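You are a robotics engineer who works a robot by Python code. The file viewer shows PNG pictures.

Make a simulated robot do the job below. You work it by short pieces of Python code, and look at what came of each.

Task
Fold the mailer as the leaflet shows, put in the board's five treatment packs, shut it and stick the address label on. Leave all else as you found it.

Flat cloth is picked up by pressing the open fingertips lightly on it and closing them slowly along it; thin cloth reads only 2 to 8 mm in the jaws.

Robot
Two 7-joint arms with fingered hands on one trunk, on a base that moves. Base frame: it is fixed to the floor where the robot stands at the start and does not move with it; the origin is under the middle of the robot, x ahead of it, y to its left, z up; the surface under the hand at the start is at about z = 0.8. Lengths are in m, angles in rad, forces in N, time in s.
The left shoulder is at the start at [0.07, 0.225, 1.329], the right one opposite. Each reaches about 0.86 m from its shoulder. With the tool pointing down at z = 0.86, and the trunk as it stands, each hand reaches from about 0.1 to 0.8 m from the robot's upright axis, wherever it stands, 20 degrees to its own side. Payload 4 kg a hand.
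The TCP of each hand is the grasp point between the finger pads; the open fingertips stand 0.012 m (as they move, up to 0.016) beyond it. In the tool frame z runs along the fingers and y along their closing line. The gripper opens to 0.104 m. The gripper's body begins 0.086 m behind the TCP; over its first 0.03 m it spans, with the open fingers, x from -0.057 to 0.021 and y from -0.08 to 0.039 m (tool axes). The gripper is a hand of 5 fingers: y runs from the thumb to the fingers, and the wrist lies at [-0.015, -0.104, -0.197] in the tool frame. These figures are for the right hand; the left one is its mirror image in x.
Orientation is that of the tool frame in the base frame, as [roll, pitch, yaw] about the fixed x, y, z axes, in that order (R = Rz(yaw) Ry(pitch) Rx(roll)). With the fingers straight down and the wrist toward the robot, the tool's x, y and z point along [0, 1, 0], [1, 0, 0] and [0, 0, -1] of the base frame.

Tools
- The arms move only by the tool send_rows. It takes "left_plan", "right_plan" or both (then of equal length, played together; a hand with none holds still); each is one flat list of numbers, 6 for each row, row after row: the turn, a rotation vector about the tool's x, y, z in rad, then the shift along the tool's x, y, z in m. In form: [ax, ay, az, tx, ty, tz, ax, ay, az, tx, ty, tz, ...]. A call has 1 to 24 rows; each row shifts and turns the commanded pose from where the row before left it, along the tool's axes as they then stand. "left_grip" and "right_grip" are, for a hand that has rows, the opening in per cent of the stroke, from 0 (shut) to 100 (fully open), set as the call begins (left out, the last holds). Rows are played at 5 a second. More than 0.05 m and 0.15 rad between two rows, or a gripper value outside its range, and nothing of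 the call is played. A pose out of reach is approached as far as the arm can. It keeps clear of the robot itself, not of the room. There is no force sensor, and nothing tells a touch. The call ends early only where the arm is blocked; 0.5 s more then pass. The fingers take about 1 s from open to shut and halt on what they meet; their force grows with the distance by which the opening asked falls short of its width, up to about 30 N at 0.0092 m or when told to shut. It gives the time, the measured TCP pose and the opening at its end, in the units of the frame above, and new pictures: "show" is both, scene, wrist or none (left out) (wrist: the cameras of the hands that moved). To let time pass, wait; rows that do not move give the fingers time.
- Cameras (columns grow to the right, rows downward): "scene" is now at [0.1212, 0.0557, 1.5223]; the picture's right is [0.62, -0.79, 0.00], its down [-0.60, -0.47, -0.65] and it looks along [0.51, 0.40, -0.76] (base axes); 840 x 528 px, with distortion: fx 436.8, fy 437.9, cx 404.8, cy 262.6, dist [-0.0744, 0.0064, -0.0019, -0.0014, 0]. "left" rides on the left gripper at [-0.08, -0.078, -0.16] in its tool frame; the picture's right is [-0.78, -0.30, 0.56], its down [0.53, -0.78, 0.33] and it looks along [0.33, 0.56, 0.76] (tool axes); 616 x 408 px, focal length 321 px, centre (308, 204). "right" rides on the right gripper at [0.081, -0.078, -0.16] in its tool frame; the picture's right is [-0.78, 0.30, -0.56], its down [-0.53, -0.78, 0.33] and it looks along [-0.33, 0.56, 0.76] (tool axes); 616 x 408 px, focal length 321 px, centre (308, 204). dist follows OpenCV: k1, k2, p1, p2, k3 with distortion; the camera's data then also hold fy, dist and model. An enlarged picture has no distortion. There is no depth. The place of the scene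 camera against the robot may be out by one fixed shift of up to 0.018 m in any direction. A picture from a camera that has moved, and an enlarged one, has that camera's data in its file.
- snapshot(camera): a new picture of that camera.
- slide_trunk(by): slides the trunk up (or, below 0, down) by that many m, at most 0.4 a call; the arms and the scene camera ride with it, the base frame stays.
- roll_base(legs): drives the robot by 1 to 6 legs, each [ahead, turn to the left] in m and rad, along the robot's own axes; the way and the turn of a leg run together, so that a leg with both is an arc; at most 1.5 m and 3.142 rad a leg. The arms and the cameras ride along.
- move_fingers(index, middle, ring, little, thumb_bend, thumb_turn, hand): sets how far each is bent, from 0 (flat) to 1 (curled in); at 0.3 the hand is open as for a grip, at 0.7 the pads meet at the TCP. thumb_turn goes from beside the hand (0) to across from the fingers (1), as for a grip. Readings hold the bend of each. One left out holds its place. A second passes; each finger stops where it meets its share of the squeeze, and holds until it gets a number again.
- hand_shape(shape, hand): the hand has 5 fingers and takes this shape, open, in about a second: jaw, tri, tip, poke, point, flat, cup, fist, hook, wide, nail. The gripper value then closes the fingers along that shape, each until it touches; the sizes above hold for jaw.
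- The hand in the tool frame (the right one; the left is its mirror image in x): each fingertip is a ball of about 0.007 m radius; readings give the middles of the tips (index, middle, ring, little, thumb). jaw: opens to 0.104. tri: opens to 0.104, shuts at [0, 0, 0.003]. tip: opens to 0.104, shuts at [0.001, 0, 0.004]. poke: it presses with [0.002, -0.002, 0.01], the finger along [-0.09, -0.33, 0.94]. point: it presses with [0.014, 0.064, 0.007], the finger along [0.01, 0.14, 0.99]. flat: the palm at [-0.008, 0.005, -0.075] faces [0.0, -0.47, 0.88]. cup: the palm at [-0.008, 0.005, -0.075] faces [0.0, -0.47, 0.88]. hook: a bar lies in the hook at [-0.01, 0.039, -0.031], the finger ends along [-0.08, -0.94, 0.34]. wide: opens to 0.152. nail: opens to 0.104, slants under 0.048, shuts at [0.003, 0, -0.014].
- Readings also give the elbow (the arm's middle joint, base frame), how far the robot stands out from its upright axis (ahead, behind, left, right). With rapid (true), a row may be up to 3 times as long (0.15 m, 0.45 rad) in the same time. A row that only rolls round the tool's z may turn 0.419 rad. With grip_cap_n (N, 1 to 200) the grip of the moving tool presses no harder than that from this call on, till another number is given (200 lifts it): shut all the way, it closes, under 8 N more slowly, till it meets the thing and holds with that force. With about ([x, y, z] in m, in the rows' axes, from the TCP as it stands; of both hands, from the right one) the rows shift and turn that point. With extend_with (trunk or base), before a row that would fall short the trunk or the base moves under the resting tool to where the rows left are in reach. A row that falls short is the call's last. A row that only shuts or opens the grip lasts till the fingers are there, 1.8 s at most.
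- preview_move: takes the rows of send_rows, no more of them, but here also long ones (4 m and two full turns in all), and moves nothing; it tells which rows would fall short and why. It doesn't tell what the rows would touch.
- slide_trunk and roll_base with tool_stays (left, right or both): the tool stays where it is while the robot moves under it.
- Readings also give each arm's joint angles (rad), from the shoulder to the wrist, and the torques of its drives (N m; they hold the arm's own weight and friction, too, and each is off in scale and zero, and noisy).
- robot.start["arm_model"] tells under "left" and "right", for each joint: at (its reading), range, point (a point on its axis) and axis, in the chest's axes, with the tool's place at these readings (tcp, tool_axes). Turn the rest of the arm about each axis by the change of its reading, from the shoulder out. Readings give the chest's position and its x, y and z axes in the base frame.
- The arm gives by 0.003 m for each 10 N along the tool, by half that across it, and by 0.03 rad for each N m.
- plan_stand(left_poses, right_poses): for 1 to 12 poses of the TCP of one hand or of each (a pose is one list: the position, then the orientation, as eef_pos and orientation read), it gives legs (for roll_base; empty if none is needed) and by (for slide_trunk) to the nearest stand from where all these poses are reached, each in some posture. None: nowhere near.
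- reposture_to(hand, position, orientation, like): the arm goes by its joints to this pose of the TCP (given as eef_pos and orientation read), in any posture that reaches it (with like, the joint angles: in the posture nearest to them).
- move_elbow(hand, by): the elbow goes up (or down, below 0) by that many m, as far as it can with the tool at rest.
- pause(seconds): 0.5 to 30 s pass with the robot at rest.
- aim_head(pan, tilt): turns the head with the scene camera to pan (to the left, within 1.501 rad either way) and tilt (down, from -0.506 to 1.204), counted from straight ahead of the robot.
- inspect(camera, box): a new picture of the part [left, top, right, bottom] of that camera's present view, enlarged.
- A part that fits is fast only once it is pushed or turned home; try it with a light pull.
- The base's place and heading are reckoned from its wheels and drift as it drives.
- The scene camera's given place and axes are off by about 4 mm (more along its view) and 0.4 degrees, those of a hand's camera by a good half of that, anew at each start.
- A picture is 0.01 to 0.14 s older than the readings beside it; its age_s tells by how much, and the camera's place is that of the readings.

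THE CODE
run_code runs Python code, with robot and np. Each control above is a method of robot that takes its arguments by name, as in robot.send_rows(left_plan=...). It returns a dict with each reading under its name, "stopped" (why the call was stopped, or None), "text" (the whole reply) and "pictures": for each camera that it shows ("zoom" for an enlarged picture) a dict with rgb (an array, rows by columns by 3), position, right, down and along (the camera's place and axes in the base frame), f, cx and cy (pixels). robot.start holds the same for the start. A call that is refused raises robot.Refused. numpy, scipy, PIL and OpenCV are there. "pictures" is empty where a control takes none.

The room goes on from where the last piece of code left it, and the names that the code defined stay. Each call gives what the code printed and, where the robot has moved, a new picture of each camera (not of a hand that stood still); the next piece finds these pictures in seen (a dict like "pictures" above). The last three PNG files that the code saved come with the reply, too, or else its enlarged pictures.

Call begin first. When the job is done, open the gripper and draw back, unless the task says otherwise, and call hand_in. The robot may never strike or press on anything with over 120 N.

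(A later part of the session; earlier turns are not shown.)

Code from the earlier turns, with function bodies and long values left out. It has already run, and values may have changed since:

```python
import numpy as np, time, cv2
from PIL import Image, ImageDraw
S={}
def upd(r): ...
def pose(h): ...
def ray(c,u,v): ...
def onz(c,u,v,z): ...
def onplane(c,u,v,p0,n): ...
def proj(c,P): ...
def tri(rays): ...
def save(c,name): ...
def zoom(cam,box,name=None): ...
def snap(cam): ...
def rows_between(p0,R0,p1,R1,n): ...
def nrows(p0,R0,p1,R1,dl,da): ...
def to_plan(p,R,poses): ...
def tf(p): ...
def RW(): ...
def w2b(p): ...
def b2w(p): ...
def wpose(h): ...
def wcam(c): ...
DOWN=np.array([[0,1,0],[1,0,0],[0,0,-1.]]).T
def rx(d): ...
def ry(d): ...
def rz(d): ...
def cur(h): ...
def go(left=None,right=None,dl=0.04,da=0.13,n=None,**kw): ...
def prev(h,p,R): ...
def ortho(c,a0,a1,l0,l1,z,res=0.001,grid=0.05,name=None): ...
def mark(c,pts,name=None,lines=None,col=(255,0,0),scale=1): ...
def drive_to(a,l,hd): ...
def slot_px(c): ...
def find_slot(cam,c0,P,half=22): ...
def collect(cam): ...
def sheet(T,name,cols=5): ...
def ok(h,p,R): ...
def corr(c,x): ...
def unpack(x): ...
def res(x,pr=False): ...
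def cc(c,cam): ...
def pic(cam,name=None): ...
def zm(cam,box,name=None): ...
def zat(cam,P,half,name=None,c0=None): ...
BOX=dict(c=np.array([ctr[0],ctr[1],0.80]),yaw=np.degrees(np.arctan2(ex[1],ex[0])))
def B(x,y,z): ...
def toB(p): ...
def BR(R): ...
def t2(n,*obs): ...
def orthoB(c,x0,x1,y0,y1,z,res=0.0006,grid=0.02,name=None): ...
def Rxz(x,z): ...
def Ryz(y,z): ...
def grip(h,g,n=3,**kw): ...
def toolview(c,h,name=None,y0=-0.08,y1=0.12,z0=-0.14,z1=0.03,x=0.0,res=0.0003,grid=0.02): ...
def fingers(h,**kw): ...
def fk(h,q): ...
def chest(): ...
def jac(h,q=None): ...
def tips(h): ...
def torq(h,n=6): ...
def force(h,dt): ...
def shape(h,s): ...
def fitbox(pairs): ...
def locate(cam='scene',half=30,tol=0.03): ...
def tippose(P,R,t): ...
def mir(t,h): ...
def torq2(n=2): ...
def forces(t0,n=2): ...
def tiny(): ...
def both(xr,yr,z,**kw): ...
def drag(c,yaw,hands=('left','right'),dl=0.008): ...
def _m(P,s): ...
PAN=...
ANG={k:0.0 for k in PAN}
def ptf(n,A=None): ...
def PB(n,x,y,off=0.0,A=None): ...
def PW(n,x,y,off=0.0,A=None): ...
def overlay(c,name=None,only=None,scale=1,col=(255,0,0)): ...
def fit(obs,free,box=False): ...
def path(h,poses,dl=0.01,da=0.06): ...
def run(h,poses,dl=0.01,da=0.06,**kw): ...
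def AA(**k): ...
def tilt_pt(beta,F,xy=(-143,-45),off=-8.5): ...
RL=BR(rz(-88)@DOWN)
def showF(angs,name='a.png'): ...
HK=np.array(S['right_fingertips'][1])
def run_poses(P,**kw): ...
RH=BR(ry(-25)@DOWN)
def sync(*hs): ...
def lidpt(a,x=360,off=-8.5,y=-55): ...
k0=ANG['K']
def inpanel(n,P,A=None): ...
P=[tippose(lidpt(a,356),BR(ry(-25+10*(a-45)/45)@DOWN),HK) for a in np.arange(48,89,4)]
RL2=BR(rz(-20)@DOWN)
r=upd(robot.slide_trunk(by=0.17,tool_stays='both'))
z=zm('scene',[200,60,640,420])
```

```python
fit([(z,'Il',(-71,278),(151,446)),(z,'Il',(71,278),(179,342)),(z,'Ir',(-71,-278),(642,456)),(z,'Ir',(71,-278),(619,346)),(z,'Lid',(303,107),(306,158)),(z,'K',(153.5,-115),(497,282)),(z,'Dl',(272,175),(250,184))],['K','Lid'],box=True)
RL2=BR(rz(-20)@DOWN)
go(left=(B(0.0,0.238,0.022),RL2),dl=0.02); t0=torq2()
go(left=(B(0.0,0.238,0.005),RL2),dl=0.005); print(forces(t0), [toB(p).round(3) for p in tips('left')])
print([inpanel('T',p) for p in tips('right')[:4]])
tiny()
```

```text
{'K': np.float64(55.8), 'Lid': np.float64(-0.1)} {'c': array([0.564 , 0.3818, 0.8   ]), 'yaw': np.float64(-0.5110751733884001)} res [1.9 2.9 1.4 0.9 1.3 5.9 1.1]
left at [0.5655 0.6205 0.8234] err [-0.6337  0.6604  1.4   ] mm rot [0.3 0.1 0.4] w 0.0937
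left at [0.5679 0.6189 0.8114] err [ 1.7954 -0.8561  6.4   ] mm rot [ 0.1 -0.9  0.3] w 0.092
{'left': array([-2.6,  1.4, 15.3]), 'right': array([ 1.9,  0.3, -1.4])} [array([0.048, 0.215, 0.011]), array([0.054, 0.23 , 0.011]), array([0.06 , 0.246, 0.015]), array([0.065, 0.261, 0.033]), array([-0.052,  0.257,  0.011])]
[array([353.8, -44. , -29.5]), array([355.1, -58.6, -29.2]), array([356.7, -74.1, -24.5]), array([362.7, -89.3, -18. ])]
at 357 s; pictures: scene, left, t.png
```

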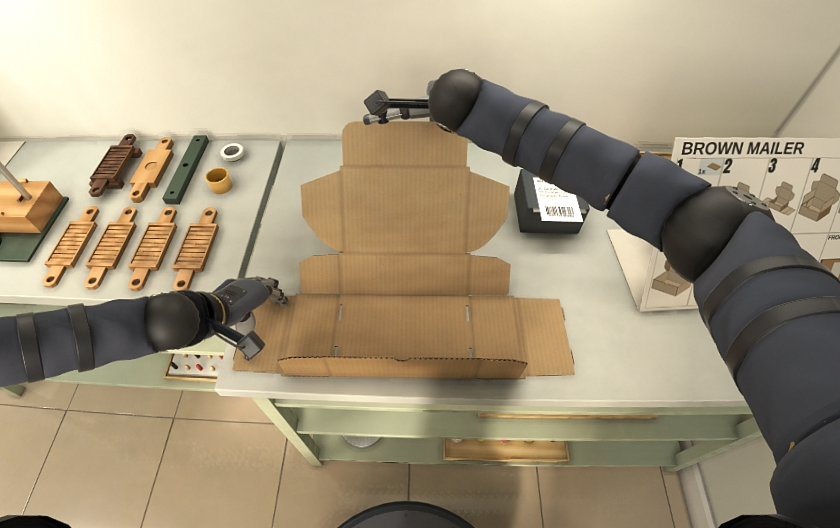

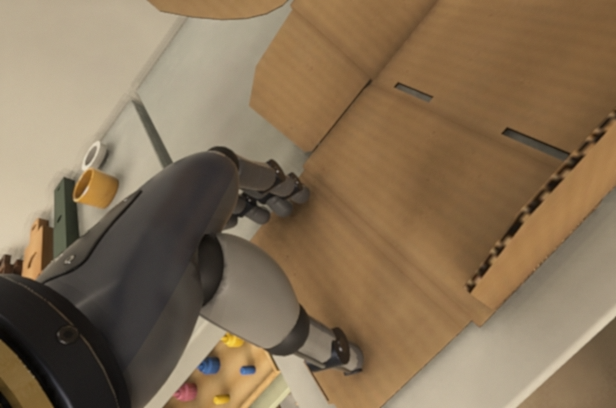

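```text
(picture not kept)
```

```python
def lidpose(a):
    A=AA(K=a,Lid=0,T=0)
    return tippose(PW('T',356,-55+35*min(1,max(0,(a-56)/20)),-8.5,A),BR(ry(-15+15*(a-56)/66)@DOWN),HK)
run('right',[lidpose(a) for a in list(np.arange(54,119,4))+[121]],dl=0.02); print(b2w(S['right_elbow']),forces(t0,1))
ANG['K']=112; ANG['Lid']=10; ANG['T']=4
lz=pic('left'); overlay(lz,'b.png',scale=1.3)
z=zm('scene',[200,100,640,460]); overlay(z,'a.png')
```

```text
right at [0.5125 0.3736 1.0321] err [-2.2266  2.5275  2.5006] mm rot [ 0.3 -0.2 -0.5] w 0.1167
[0.4746 0.0616 1.1748] {'left': array([-0.6,  0.6, 14.3]), 'right': array([-0.3,  0.8,  5.1])}
at 363 s; pictures: scene, right, b.png, a.png
```

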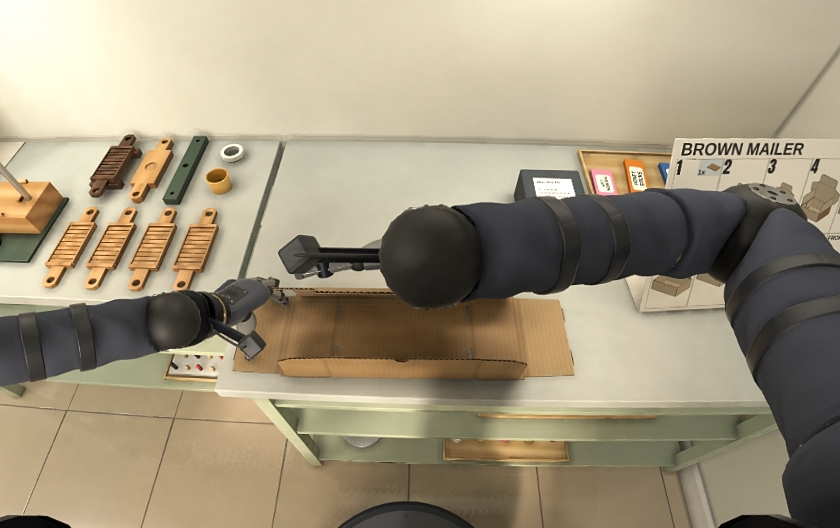

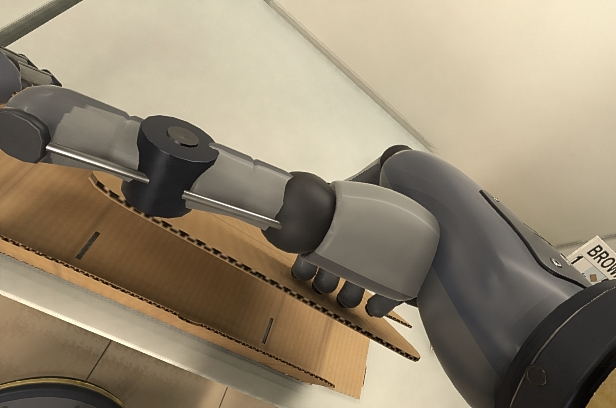

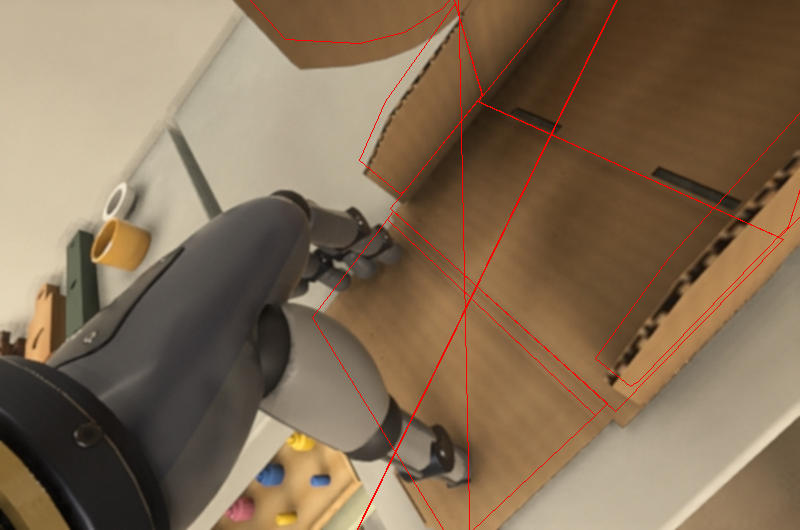

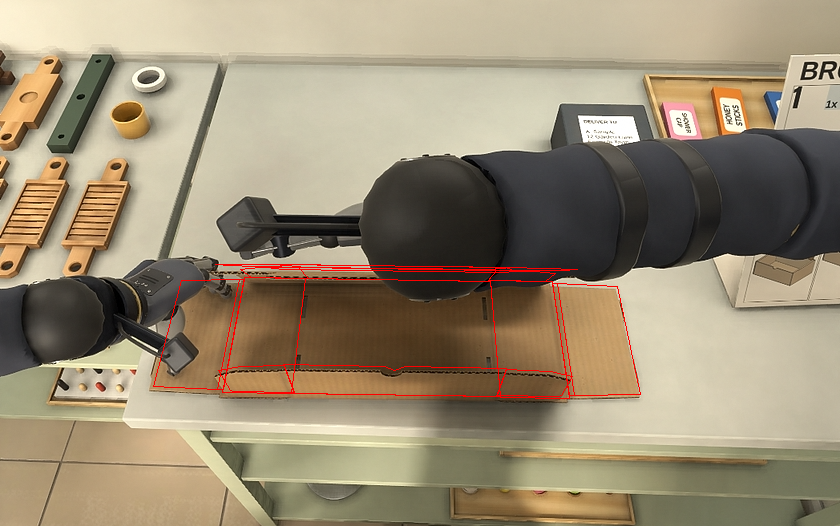

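```python
upd(robot.pause(seconds=20))
run('right',[lidpose(a) for a in np.arange(118,81,-4)],dl=0.02,verbose=False)
p=cur('right')[0]
run('right',[(p+[0.012,0,0.0],cur('right')[1]),(p+[0.015,0,0.06],cur('right')[1]),(p+[-0.05,-0.2,0.06],BR(rz(20)@DOWN))],dl=0.03)
locate('left',half=30)
ANG['K']=90; ANG['Lid']=3; ANG['T']=1
lz=pic('left'); overlay(lz,'b.png',scale=1.3,only=['base','K','KEl','F','FEl','Ol'])
z=zm('scene',[240,100,600,400]); overlay(z,'a.png')
```

```text
right at [0.6492 0.1713 1.1252] err [-1.7668  1.956   2.0874] mm rot [ 0.1 -0.2 -0.1] w 0.1159
too few slots [(array([0.0405, 0.1117, 0.0014]), array([0.5998, 0.4987, 0.8014]))]
at 388 s; pictures: scene, right, b.png, a.png
```

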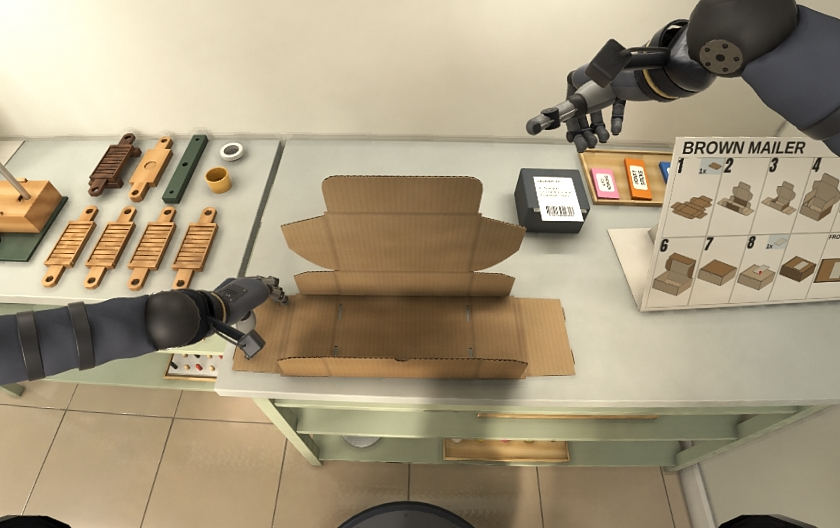

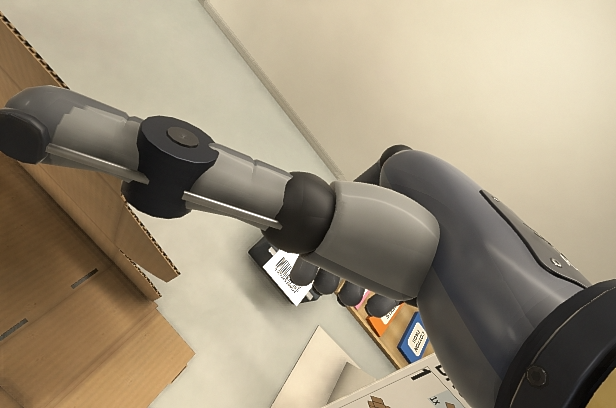

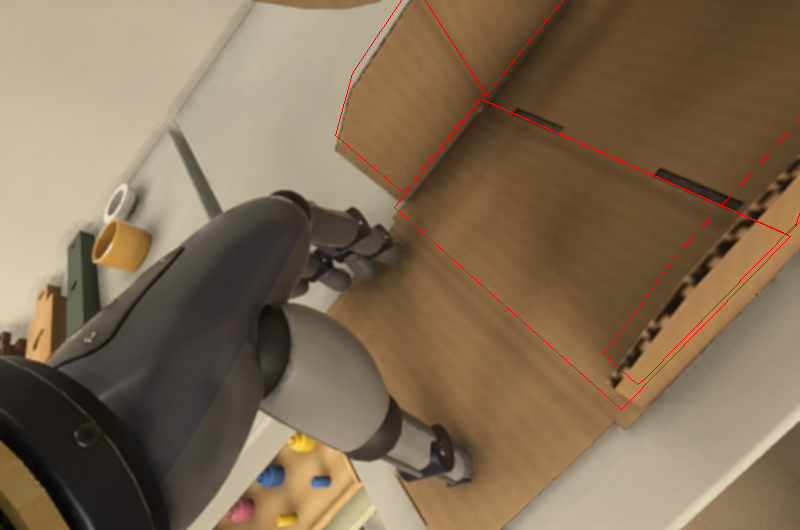

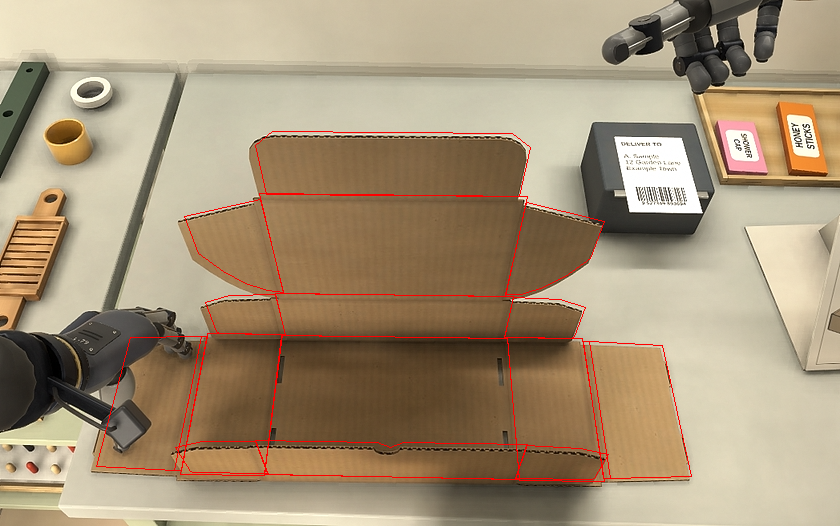

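```python
fit([(z,'Il',(-71,278),(91,471)),(z,'Ir',(-71,-278),(691,480)),(z,'Ir',(71,-278),(663,349)),(z,'base',(40.5,111.7),(280,370)),(z,'base',(40.5,-111.7),(500,372)),(z,'Lid',(303,107),(254,198)),(z,'Lid',(303,-107),(526,201)),(z,'K',(153.5,-115),(513,299)),(z,'K',(153.5,115),(271,296)),(z,'Dl',(272,175),(179,221)),(z,'Dr',(272,-175),(602,224)),(z,'T',(375,0),(390,138)),(z,'FEl',(-137,187),(172,454)),(z,'FEr',(-137,-187),(605,461)),(z,'F',(-154,11),(373,450))],['K','Lid','T','F'],box=True)
overlay(z,'a.png')
```

```text
{'K': np.float64(89.1), 'Lid': np.float64(4.3), 'T': np.float64(1.9), 'F': np.float64(88.3)} {'c': array([0.5595, 0.3846, 0.8   ]), 'yaw': np.float64(-0.44819277407294533)} res [1.  1.7 2.7 1.8 1.2 1.1 1.3 2.  1.3 1.  1.  1.3 0.6 1.1 1.1]
at 388 s; pictures: a.png
```

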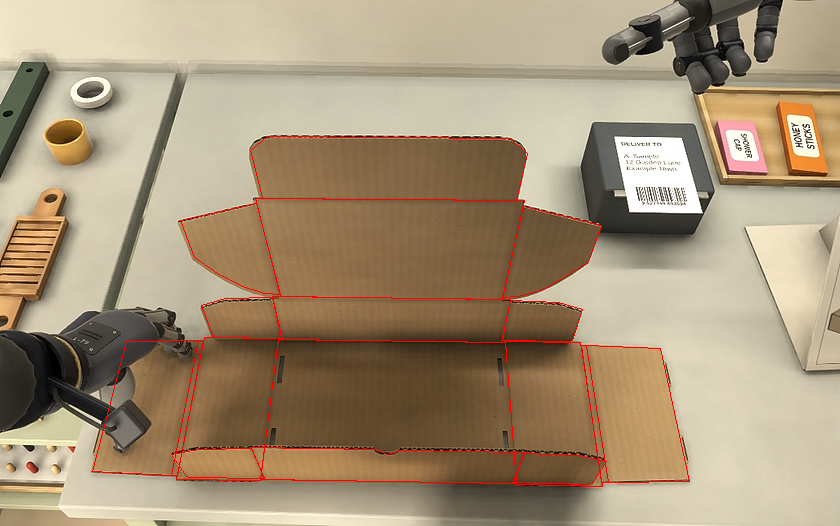

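```python
lib10=r'''
from scipy.optimize import brentq
MCP=np.array([[0.011,0.031,-0.076],[-0.010,0.033,-0.078],[-0.029,0.030,-0.079],[-0.046,0.016,-0.078]])
LEN=[(0.044,0.0255,0.017),(0.049,0.028,0.017),(0.046,0.026,0.017),(0.037,0.021,0.017)]
def chain(p0,tip,L,out,ratio=0.8):
    d=tip-p0; D=np.linalg.norm(d); e=d/D; o=out-e*(out@e); o/=np.linalg.norm(o)+1e-9
    def pts(q):
        a=np.array([0,q,q*(1+ratio)]); return np.cumsum(np.stack([np.cos(a),-np.sin(a)],1)*np.array(L)[:,None],0)
    q=0 if D>=sum(L) else brentq(lambda q:np.linalg.norm(pts(q)[-1])-D,0,2.2) if np.linalg.norm(pts(2.2)[-1])<D else 2.2
    P=pts(q); s=D/np.linalg.norm(P[-1]); a=np.arctan2(P[-1,1],P[-1,0]); c,sn=np.cos(-a),np.sin(-a)
    P=s*P@np.array([[c,sn],[-sn,c]])
    return [p0]+[p0+e*x+o*y for x,y in P]
def spheres(h,ft=None):
    ft=np.array(S[h+'_fingertips'] if ft is None else ft,float)
    if h=='left': ft=ft*[-1,1,1]
    out=[]
    def seg(a,b,r,n,k=4):
        for t in np.linspace(0,1,k): out.append((np.array(a)*(1-t)+np.array(b)*t,r,n))
    for i,n in enumerate(['idx','mid','ring','lit']):
        d=ft[i]-MCP[i]; J=chain(MCP[i],ft[i],LEN[i],np.array([0,d[2],-d[1]]))
        seg(J[0],J[1],0.009,n+'1',5); seg(J[1],J[2],0.008,n+'2'); seg(J[2],J[2]*0.4+J[3]*0.6,0.0075,n+'3',2); out.append((J[3],0.007,n+'T'))
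    J=chain(np.array([0.006,-0.027,-0.088]),ft[4],(0.046,0.031,0.023),np.array([0.35,-1,0.1]),1.6)
    seg(J[0],J[1],0.014,'th1'); seg(J[1],J[2],0.0095,'th2'); seg(J[2],J[2]*0.4+J[3]*0.6,0.0085,'th3',2); out.append((J[3],0.0075,'thT'))
    for x in (0.008,-0.01,-0.028,-0.044): seg([x*0.8-0.002,-0.05,-0.115],[x,0.022,-0.082],0.015,'palm',6)
    out.append((np.array([-0.015,-0.072,-0.142]),0.038,'cuff')); out.append((np.array([-0.015,-0.104,-0.197]),0.048,'wrist'))
    out.append((np.array([0.086,-0.085,-0.17]),0.025,'cam')); seg([0.02,-0.085,-0.16],[0.08,-0.085,-0.17],0.01,'camarm')
    P=np.array([o[0] for o in out])
    if h=='left': P=P*[-1,1,1]
    return P,np.array([o[1] for o in out]),[o[2] for o in out]
def polydist(Q,poly):
    poly=np.array(poly,float)/1000; n=len(poly); d=np.full(len(Q),1e9); ins=np.zeros(len(Q),bool)
    for i in range(n):
        a,b=poly[i],poly[(i+1)%n]; t=np.clip((Q[:,:2]-a)@(b-a)/((b-a)@(b-a)),0,1)
        d=np.minimum(d,np.linalg.norm(Q[:,:2]-a-t[:,None]*(b-a),axis=1))
        cond=((a[1]>Q[:,1])!=(b[1]>Q[:,1]))&(Q[:,0]<(b[0]-a[0])*(Q[:,1]-a[1])/(b[1]-a[1]+1e-12)+a[0]); ins^=cond
    d[ins]=0
    return np.hypot(d,Q[:,2]-0.001)-0.001
def clear(h,p,R,A=None,ft=None,thr=0.006,skip=(),sp=None):
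    P,r,nm=sp or spheres(h,ft); Pw=p+P@R.T; Pb=(Pw-BOX['c'])@rz(BOX['yaw']); out={}
    for n in PAN:
        if n in skip: continue
        Rn,t=ptf(n,A); d=polydist((Pb-t)@Rn,PAN[n][3])-r
        for i in np.where(d<thr)[0]:
            k=n+':'+nm[i]; out[k]=min(out.get(k,9),d[i])
    d=Pw[:,2]-0.8-r
    for i in np.where((d<thr)&(Pw[:,0]>0.45-r))[0]:
        k='table:'+nm[i]; out[k]=min(out.get(k,9),d[i])
    return {k:round(float(v)*1000) for k,v in sorted(out.items(),key=lambda kv:kv[1])}
def handgap(pl,pr,ftl=None,ftr=None):
    A,ra,na=spheres('left',ftl); Bq,rb,nb=spheres('right',ftr)
    A=pl[0]+A@pl[1].T; Bq=pr[0]+Bq@pr[1].T
    D=np.linalg.norm(A[:,None]-Bq[None],axis=2)-ra[:,None]-rb[None]; i,j=np.unravel_index(D.argmin(),D.shape)
    return round(D[i,j]*1000),na[i],nb[j]
def prevpath(h,poses):
    p,R=cur(h); idx=np.unique(np.linspace(0,len(poses)-1,min(24,len(poses))).round().astype(int))
    t=robot.preview_move(**{h+'_plan':to_plan(p,R,[poses[i] for i in idx])})['text']
    return t.split('\n')[0][:420]
'''
open('lib10.py','w').write(lib10); exec(lib10)
shape('right','point'); upd(robot.pause(seconds=1.5)); print(S['right_fingertips'])
IT=np.array(S['right_fingertips'][0])
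def earpose(ear,a,yaw,tilt,r=55,zh=45,off=-8.3,tip=None):
    s=1 if ear[-1]=='l' else -1; x=(-76.5-zh) if ear[0]=='F' else (76.5+zh)
    A=AA(**{ear:a}); t=tip if tip is not None else IT
    return tippose(PW(ear,x,s*(115+r),off,A),BR(rz(-s*yaw)@ry(-tilt)@DOWN),t),A
for a in (0,30,60,90,118):
    P,A=earpose('FEr',a,15+a*0.6,5); print(a,clear('right',*P,A))
for a in (0,30,60,90,118):
    P,A=earpose('KEr',a,95-a*0.3,25); A['FEr']=93; print(a,clear('right',*P,A),P[0]+P[1]@[-0.015,-0.104,-0.197])
```

```text
[[0.0127, 0.0623, 0.0007], [-0.0109, -0.0067, -0.0568], [-0.0248, -0.0093, -0.0628], [-0.0374, -0.009, -0.0676], [0.0177, 0.0311, -0.0275]]
0 {'FEr:idx2': -1, 'FEr:idx3': -1, 'FEr:idxT': 0}
30 {'FEr:idx2': -1, 'FEr:idx3': -1, 'FEr:idxT': 0}
60 {'FEr:idx2': -1, 'FEr:idx3': 0, 'FEr:idxT': 0}
90 {'FEr:idx2': -1, 'FEr:idx3': 0, 'FEr:idxT': 0}
118 {'FEr:idx2': 0, 'FEr:idx3': 0, 'FEr:idxT': 0}
0 {'KEr:idx2': 0, 'KEr:idx3': 0, 'KEr:idxT': 0} [ 0.6899 -0.0174  0.9548]
30 {'KEr:idxT': 0, 'KEr:idx3': 1, 'KEr:idx2': 2} [ 0.6245 -0.0184  0.9552]
60 {'KEr:idxT': 0, 'KEr:idx3': 2, 'KEr:idx2': 4} [0.5645 0.0003 0.9556]
90 {'KEr:idxT': 0, 'KEr:idx3': 2, 'KEr:idx2': 5} [0.5169 0.034  0.9558]
118 {'KEr:idxT': 0, 'KEr:idx3': 2, 'KEr:idx2': 5} [0.4871 0.0725 0.9557]
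at 391 s; pictures: scene, right
```

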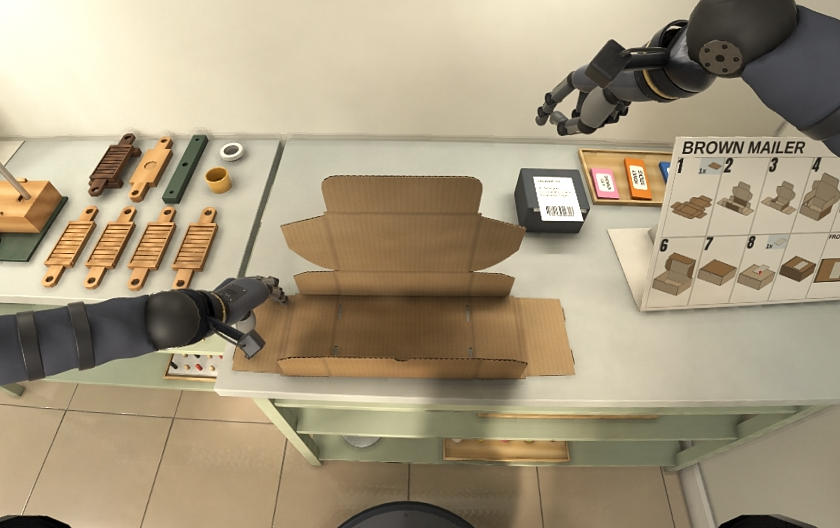

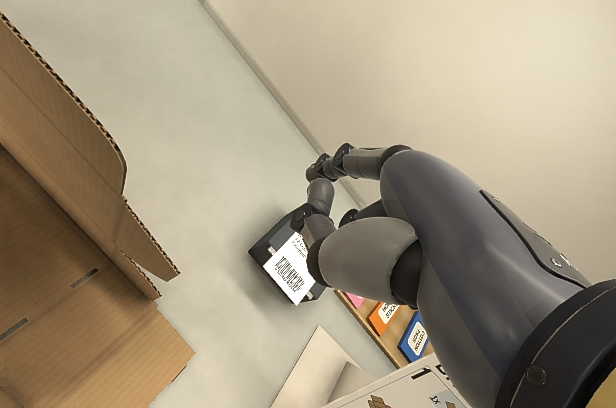

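```python
P0,_=earpose('FEr',0,15,5,off=-25)
poses=[(P0[0]+[0,0,0.10],P0[1]),P0]+[earpose('FEr',a,15+a*0.5,5)[0] for a in list(range(0,116,8))+[119]]
print(prevpath('right',poses))
for a in (0,60,119):
    P,A=earpose('FEr',a,15+a*0.5,5); print(a,clear('right',*P,A),P[0]+P[1]@[-0.015,-0.104,-0.197])
```

```text
right hand would fall short: row 1, 2, 3 (row 1: joint 4 at its end (1 is at the shoulder); short by 0.135 m and 0.052 rad; another posture of the arm reaches the last pose; with extend_with the robot looks for a place from which the rows are in reach)
0 {'FEr:idx2': -1, 'FEr:idx3': -1, 'FEr:idxT': 0} [0.302  0.1425 1.0282]
60 {'FEr:idx2': -1, 'FEr:idx3': 0, 'FEr:idxT': 0} [0.4131 0.0871 1.0297]
119 {'FEr:idx2': 0, 'FEr:idx3': 0, 'FEr:idxT': 0} [0.5094 0.1057 1.03  ]
at 391 s; pictures: scene
```

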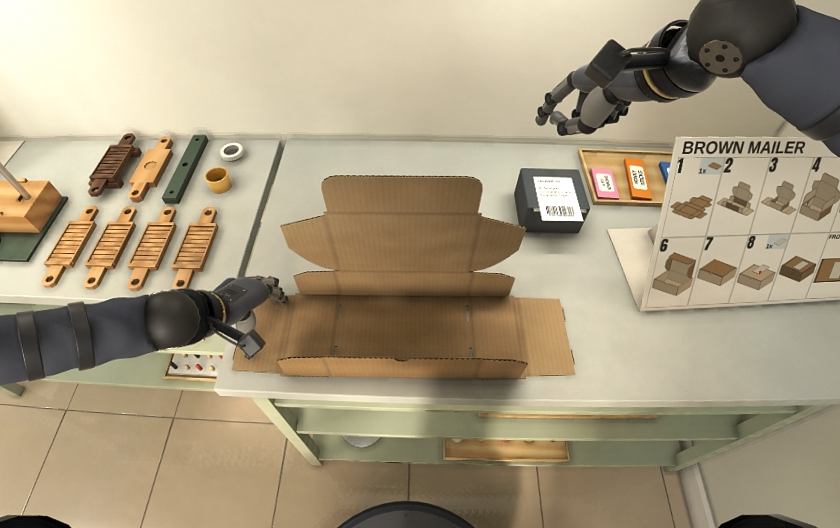

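```python
fy=lambda a:45+a*0.25
P0,_=earpose('FEr',0,45,5,off=-22,zh=50)
pre=[(P0[0]+[0.06,-0.07,0.13],P0[1]),(P0[0]+[0.0,-0.04,0.04],P0[1]),P0]
sweep=[earpose('FEr',a,fy(a),5,zh=48)[0] for a in list(range(0,116,8))+[119]]
print(prevpath('right',pre+sweep))
for P in path('right',pre,0.04,0.13): print(clear('right',*P),end=' ')
for a in (0,30,60,119):
    P,A=earpose('FEr',a,fy(a),5,zh=48); print(a,clear('right',*P,A),P[0]+P[1]@[-0.015,-0.104,-0.197])
```

```text
every row is in reach
{} {} {} {} {} {} {} {} {} {} {} 0 {'FEr:idx2': -1, 'FEr:idx3': -1, 'FEr:idxT': 0} [0.3611 0.0672 1.0312]
30 {'FEr:idx2': -1, 'FEr:idx3': -1, 'FEr:idxT': 0} [0.41  0.057 1.032]
60 {'FEr:idx2': -1, 'FEr:idx3': 0, 'FEr:idxT': 0} [0.4551 0.0634 1.0327]
119 {'FEr:idx2': 0, 'FEr:idx3': 0, 'FEr:idxT': 0} [0.5101 0.1056 1.033 ]
at 391 s; pictures: scene
```

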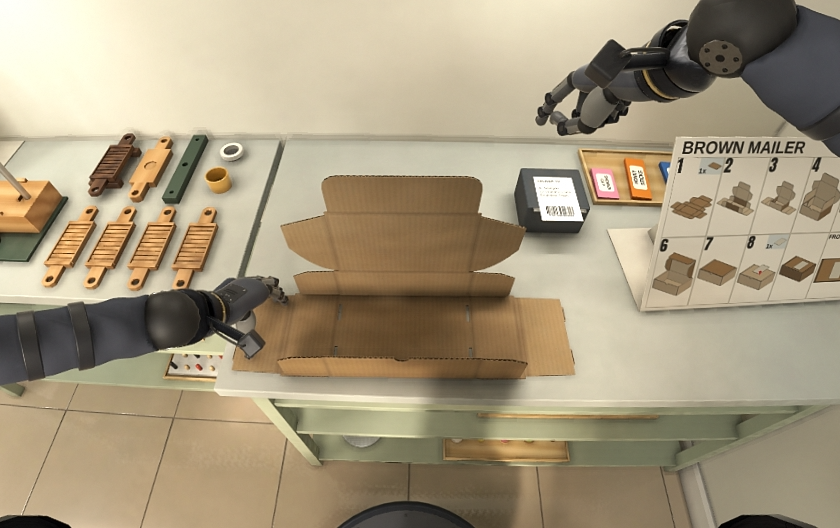

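```python
def chk(h,poses,A=None,thr=0.006,dl=0.02):
    worst={}; sp=spheres(h)
    for P in path(h,poses,dl,0.1):
        for k,v in clear(h,*P,A,thr=thr,sp=sp).items(): worst[k]=min(worst.get(k,99),v)
    print('clear',h,dict(sorted(worst.items(),key=lambda kv:kv[1])),'|',prevpath(h,poses))
    return min(worst.values()) if worst else 99
RL=BR(rz(-88)@DOWN)
lp=[(cur('left')[0]+[0,0,0.10],cur('left')[1]),(B(-0.02,0.2,0.115),RL),(B(-0.012,0.02,0.115),RL),(B(-0.012,0.02,0.022),RL)]
chk('left',lp)
run('left',lp,dl=0.03,da=0.12); t0=torq2()
go(left=(B(-0.012,0.02,0.006),RL),dl=0.005); print(forces(t0))
print(handgap(cur('left'),sweep[-1]))
run('right',pre,dl=0.03,da=0.12); print(b2w(S['right_elbow']))
run('right',sweep,dl=0.01,da=0.1); print(b2w(S['right_elbow']))
ANG['FEr']=117
z=zm('scene',[380,250,620,410]); overlay(z,'a.png')
```

```text
clear left {} | every row is in reach
left at [0.5467 0.4064 0.8205] err [-0.9459  1.7437 -1.5   ] mm rot [0.3 0.1 0.3] w 0.0932
left at [0.548  0.404  0.8141] err [ 0.3228 -0.6292  8.1   ] mm rot [-0.7 -0.5  0.2] w 0.0917
{'left': array([-0.4,  0.3, 13.9]), 'right': array([ 1. ,  0.3, -1.2])}
(45, 'mid1', 'idxT')
right at [0.4211 0.1671 0.8466] err [-1.7065  4.42    0.9942] mm rot [-0.   0.  -0.3] w 0.0
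[ 0.2383 -0.16    1.2081]
right at [0.527  0.2274 0.8476] err [-1.4026  1.5152  1.835 ] mm rot [ 0.1 -0.3 -0.4] w 0.0
[ 0.4262 -0.0616  1.2826]
at 408 s; pictures: scene, right, left, a.png
```

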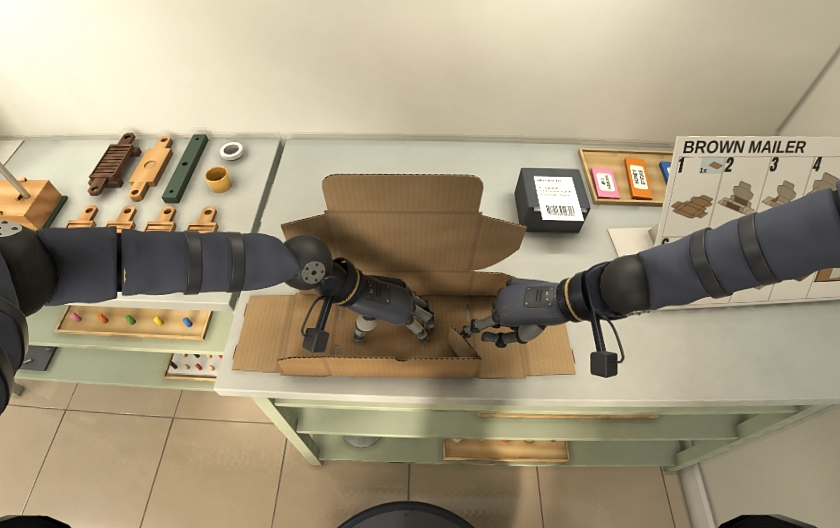

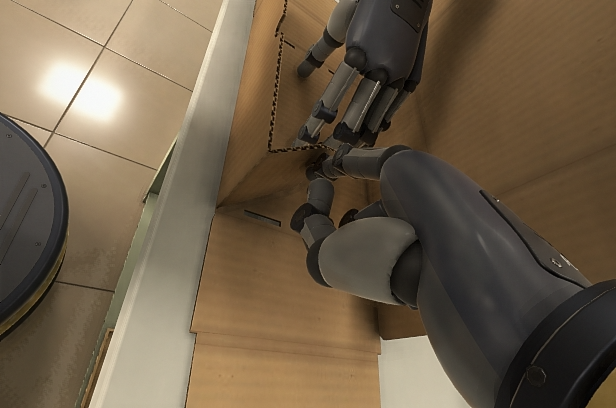

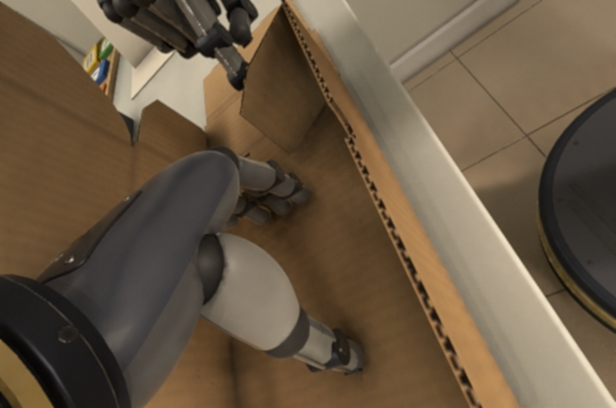

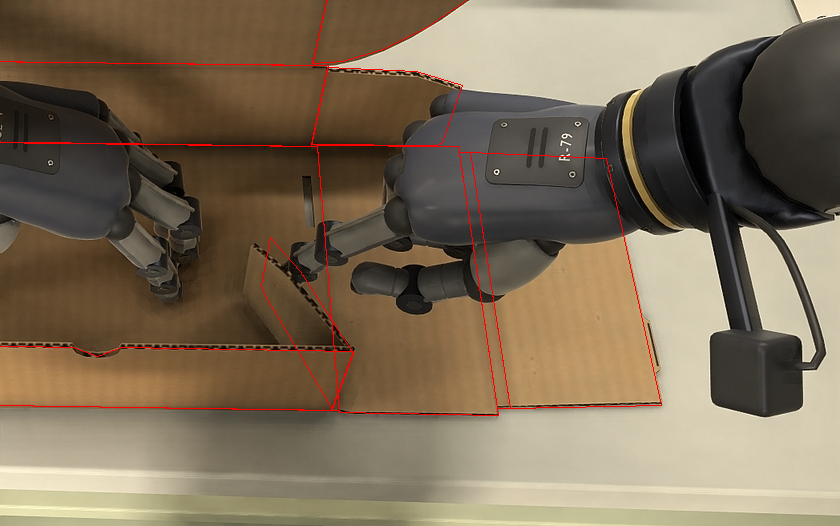

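```python
def earfan(c,ear,angs,name,pt=None):
    s=1 if ear[-1]=='l' else -1; sx=-1 if ear[0]=='F' else 1
    im=Image.fromarray(c['rgb']); d=ImageDraw.Draw(im)
    for a in angs:
        q=proj(c,[PW(ear,sx*137,s*187,0,AA(**{ear:a}))])[0]; d.ellipse([q[0]-2,q[1]-2,q[0]+2,q[1]+2],outline=(255,0,0)); d.text((q[0]-6,q[1]+(-14 if sx<0 else 4)),str(a),fill=(255,0,0))
    if name: im.save(name)
    return np.array(im)
upd(robot.pause(seconds=6))
run('right',[earpose('FEr',a,fy(119),5,zh=48)[0] for a in (110,100,90,80,65)],dl=0.01,da=0.1,verbose=False)
z=zm('scene',[420,285,540,385]); earfan(z,'FEr',range(70,131,5),'a.png')
```

```text
at 416 s; pictures: scene, right, a.png
```

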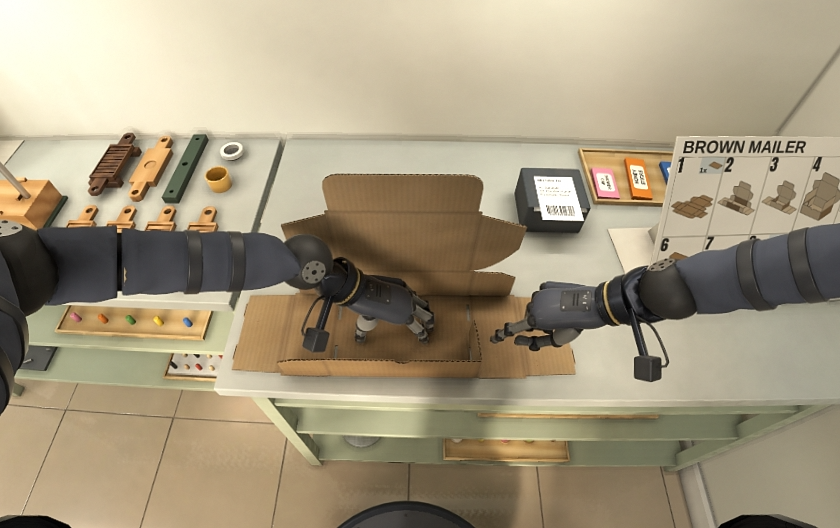

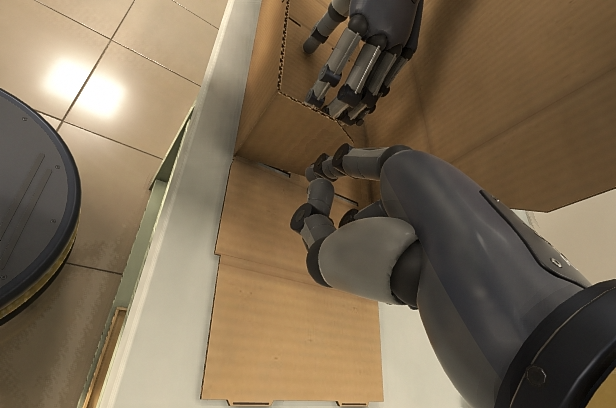

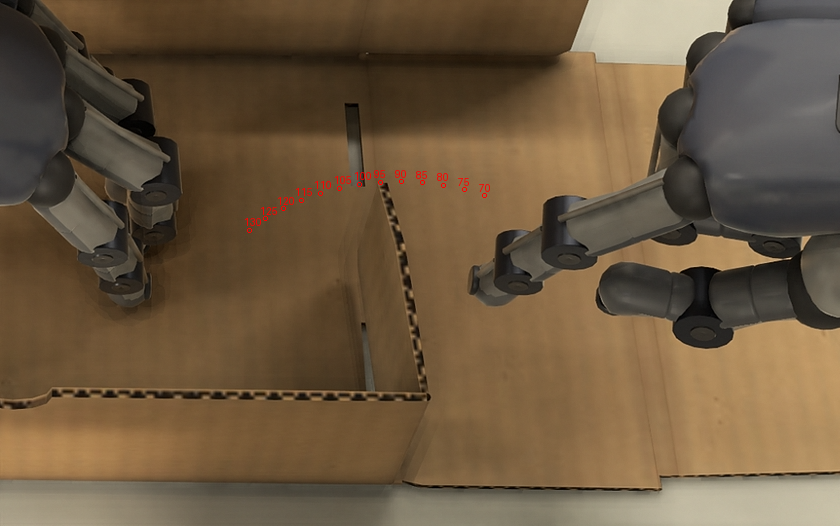

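```python
ANG['FEr']=94.5
def earpose2(ear,a,yaw,roll,tilt,r=60,zh=45,off=-8.3,tip=None):
    s=1 if ear[-1]=='l' else -1; x=(-76.5-zh) if ear[0]=='F' else (76.5+zh)
    A=AA(**{ear:a}); t=tip if tip is not None else IT
    return tippose(PW(ear,x,s*(115+r),off,A),BR(rx(-s*roll)@rz(-s*yaw)@ry(-tilt)@DOWN),t),A
for cfg in [(10,18,-18),(20,20,-20),(0,22,-22)]:
    print(cfg)
    for a in (0,20,45,90,120):
        P,A=earpose2('KEr',a,cfg[0]+a*0.25,cfg[1]-a*0.08,cfg[2]+a*0.1,zh=47,r=60); print(' ',a,clear('right',*P,A),(P[0]+P[1]@[-0.015,-0.104,-0.197]).round(3),handgap(cur('left'),P))
```

```text
(10, 18, -18)
  0 {'KEr:idxT': 1, 'KEr:idx3': 4} [0.552 0.094 1.062] (135, 'mid1', 'th2')
  20 {'KEr:idxT': 1, 'KEr:idx3': 3} [0.527 0.092 1.059] (129, 'ring1', 'idxT')
  45 {'KEr:idxT': 0, 'KEr:idx3': 1, 'KEr:idx2': 4} [0.5   0.099 1.056] (110, 'mid1', 'idxT')
  90 {'KEr:idx3': -1, 'KEr:idx2': -1, 'KEr:idxT': -1} [0.477 0.127 1.049] (65, 'mid1', 'idxT')
  120 {'KEr:idx2': -3, 'KEr:idx3': -3, 'KEr:idxT': -1, 'FEr:th2': 0, 'FEr:th3': 1, 'FEr:thT': 6} [0.486 0.149 1.044] (37, 'mid1', 'idxT')
(20, 20, -20)
  0 {'KEr:idxT': 1, 'KEr:idx3': 4} [0.569 0.074 1.057] (137, 'lit2', 'idxT')
  20 {'KEr:idxT': 0, 'KEr:idx3': 3} [0.545 0.072 1.054] (129, 'ring1', 'idxT')
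  45 {'KEr:idxT': -1, 'KEr:idx3': 1, 'KEr:idx2': 4} [0.52  0.079 1.052] (110, 'mid1', 'idxT')
  90 {'KEr:idx2': -2, 'KEr:idx3': -2, 'KEr:idxT': -1} [0.501 0.109 1.046] (65, 'mid1', 'idxT')
  120 {'KEr:idx2': -4, 'KEr:idx3': -3, 'KEr:idxT': -1} [0.512 0.132 1.042] (37, 'mid1', 'idxT')
(0, 22, -22)
  0 {'KEr:idxT': 2, 'KEr:idx3': 5} [0.563 0.092 1.065] (135, 'mid1', 'th2')
  20 {'KEr:idxT': 1, 'KEr:idx3': 4} [0.536 0.093 1.063] (129, 'ring1', 'idxT')
  45 {'KEr:idxT': 0, 'KEr:idx3': 3} [0.506 0.102 1.06 ] (111, 'mid1', 'idxT')
  90 {'KEr:idxT': -1, 'KEr:idx3': -1, 'KEr:idx2': 0} [0.477 0.135 1.053] (66, 'mid1', 'idxT')
  120 {'KEr:idx2': -3, 'KEr:idx3': -3, 'FEr:th2': -2, 'KEr:idxT': -1, 'FEr:th3': -1} [0.481 0.158 1.048] (37, 'mid1', 'idxT')
at 416 s; pictures: none, as the robot has not moved
```

```python
def kpose(ear,a,off=-8.3,r=60): return earpose2(ear,a,20+a*0.25,20-a*0.04,-20+a*0.1,zh=47,r=r,off=off)[0]
P0=kpose('KEr',0,off=-18); side=rz(BOX['yaw'])@np.array([0,-1,0])
pre=[(cur('right')[0]+side*0.05+[0,0,0.03],cur('right')[1]),(P0[0]+side*0.05+[-0.03,0,0.02],P0[1]),(P0[0]+side*0.04,P0[1]),P0]
sweep=[kpose('KEr',a) for a in list(range(0,116,8))+[119]]
m=chk('right',pre); print(prevpath('right',pre+sweep))
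assert m>3
run('right',pre,dl=0.02,da=0.12); print(b2w(S['right_elbow']))
run('right',sweep,dl=0.01,da=0.1); print(b2w(S['right_elbow']))
z=zm('scene',[410,245,550,375]); earfan(z,'KEr',range(70,131,5),'a.png')
```

```text
clear right {} | every row is in reach
every row is in reach
right at [0.6023 0.174  0.86  ] err [-0.3659  2.1967  2.5529] mm rot [-0.2  0.  -0.1] w 0.0
[0.2786 0.0508 0.987 ]
right at [0.5469 0.238  0.8446] err [-2.0435  2.2644  1.0817] mm rot [-0.1 -0.2 -0.3] w 0.0
[0.2146 0.0529 0.9664]
at 427 s; pictures: scene, right, a.png
```

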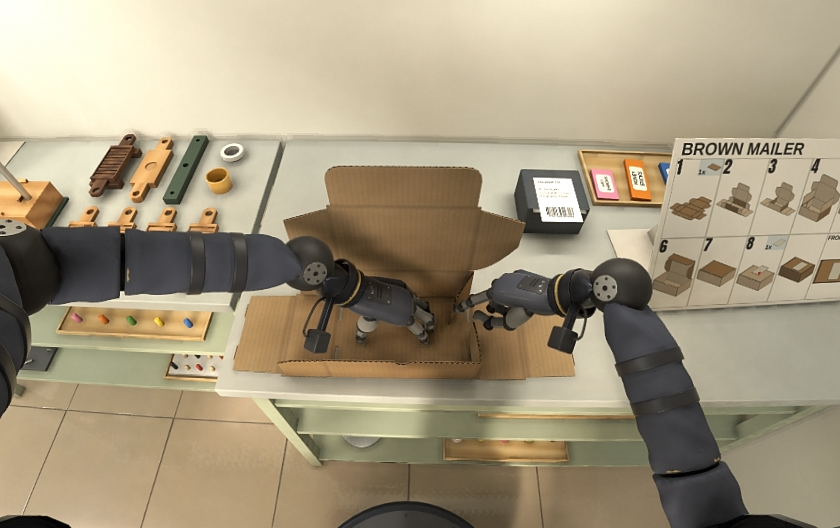

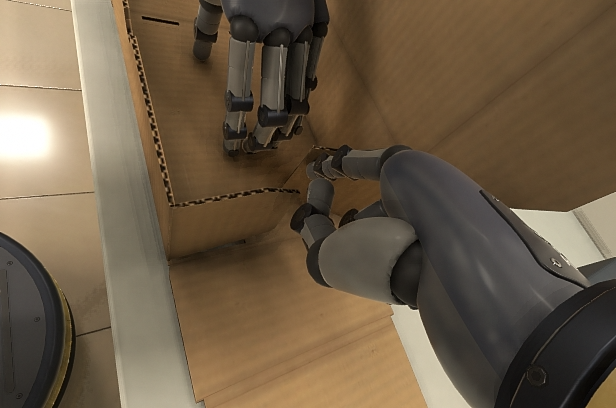

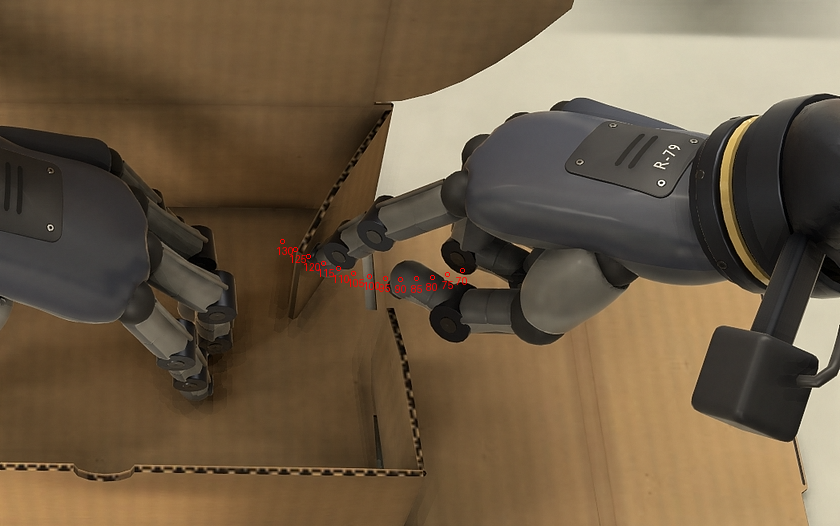

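```python
upd(robot.pause(seconds=5))
run('right',[kpose('KEr',a) for a in (110,100,90,80,65)],dl=0.01,da=0.1,verbose=False)
run('right',[(cur('right')[0]+side*0.04+[-0.03,0,0.06],cur('right')[1])],dl=0.03,verbose=False)
z=zm('scene',[410,245,550,375]); earfan(z,'KEr',range(70,131,5),'a.png')
ANG['KEr']=93
z=zm('scene',[240,130,600,400]); overlay(z,'b.png')
```

```text
at 434 s; pictures: scene, right, left, a.png, b.png
```

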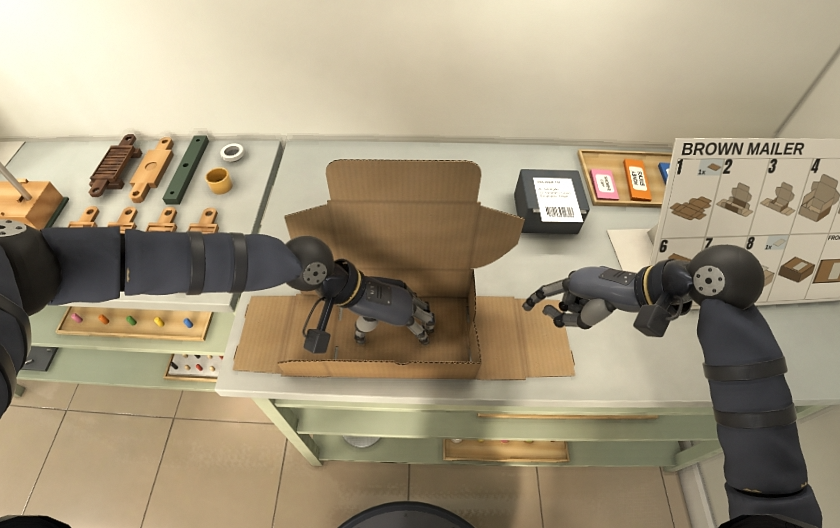

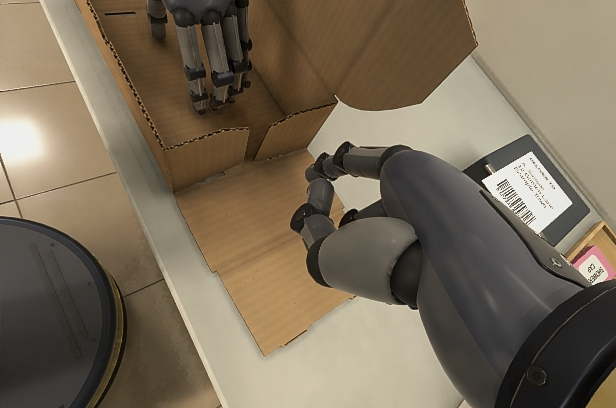

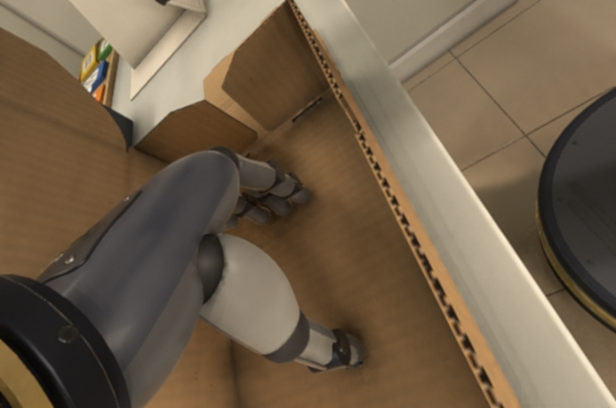

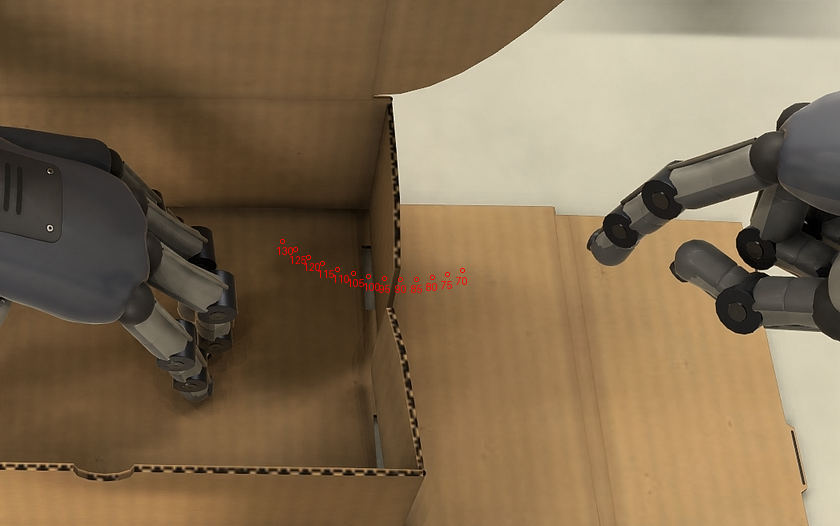

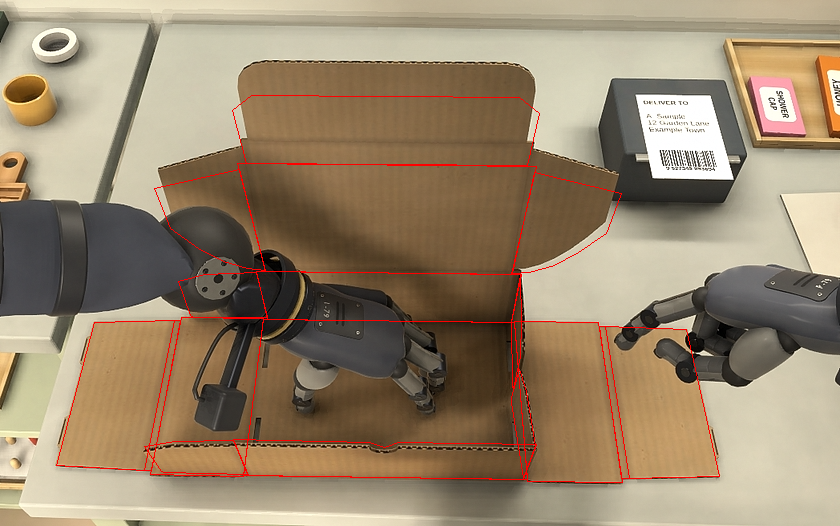

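```python
fit([(z,'Il',(-71,278),(57,466)),(z,'Ir',(-71,-278),(719,478)),(z,'Lid',(303,107),(243,139)),(z,'Lid',(303,-107),(533,143)),(z,'K',(153.5,-115),(521,270)),(z,'Dl',(272,175),(159,167)),(z,'Dr',(272,-175),(617,174)),(z,'T',(375,0),(386,62)),(z,'FEl',(-137,187),(145,451)),(z,'F',(-154,-115),(535,451)),(z,'F',(-154,11),(368,447))],['K','Lid','T','F'],box=True)
upd(robot.pause(seconds=30))
z2=zm('scene',[240,130,600,400]); overlay(z2,'a.png')
```

```text
{'K': np.float64(84.3), 'Lid': np.float64(2.1), 'T': np.float64(1.4), 'F': np.float64(85.6)} {'c': array([0.5588, 0.3848, 0.8   ]), 'yaw': np.float64(-0.6019514024286923)} res [0.8 0.2 0.6 0.6 0.4 0.9 0.7 0.3 1.4 0.9 0.8]
at 464 s; pictures: scene, a.png
```

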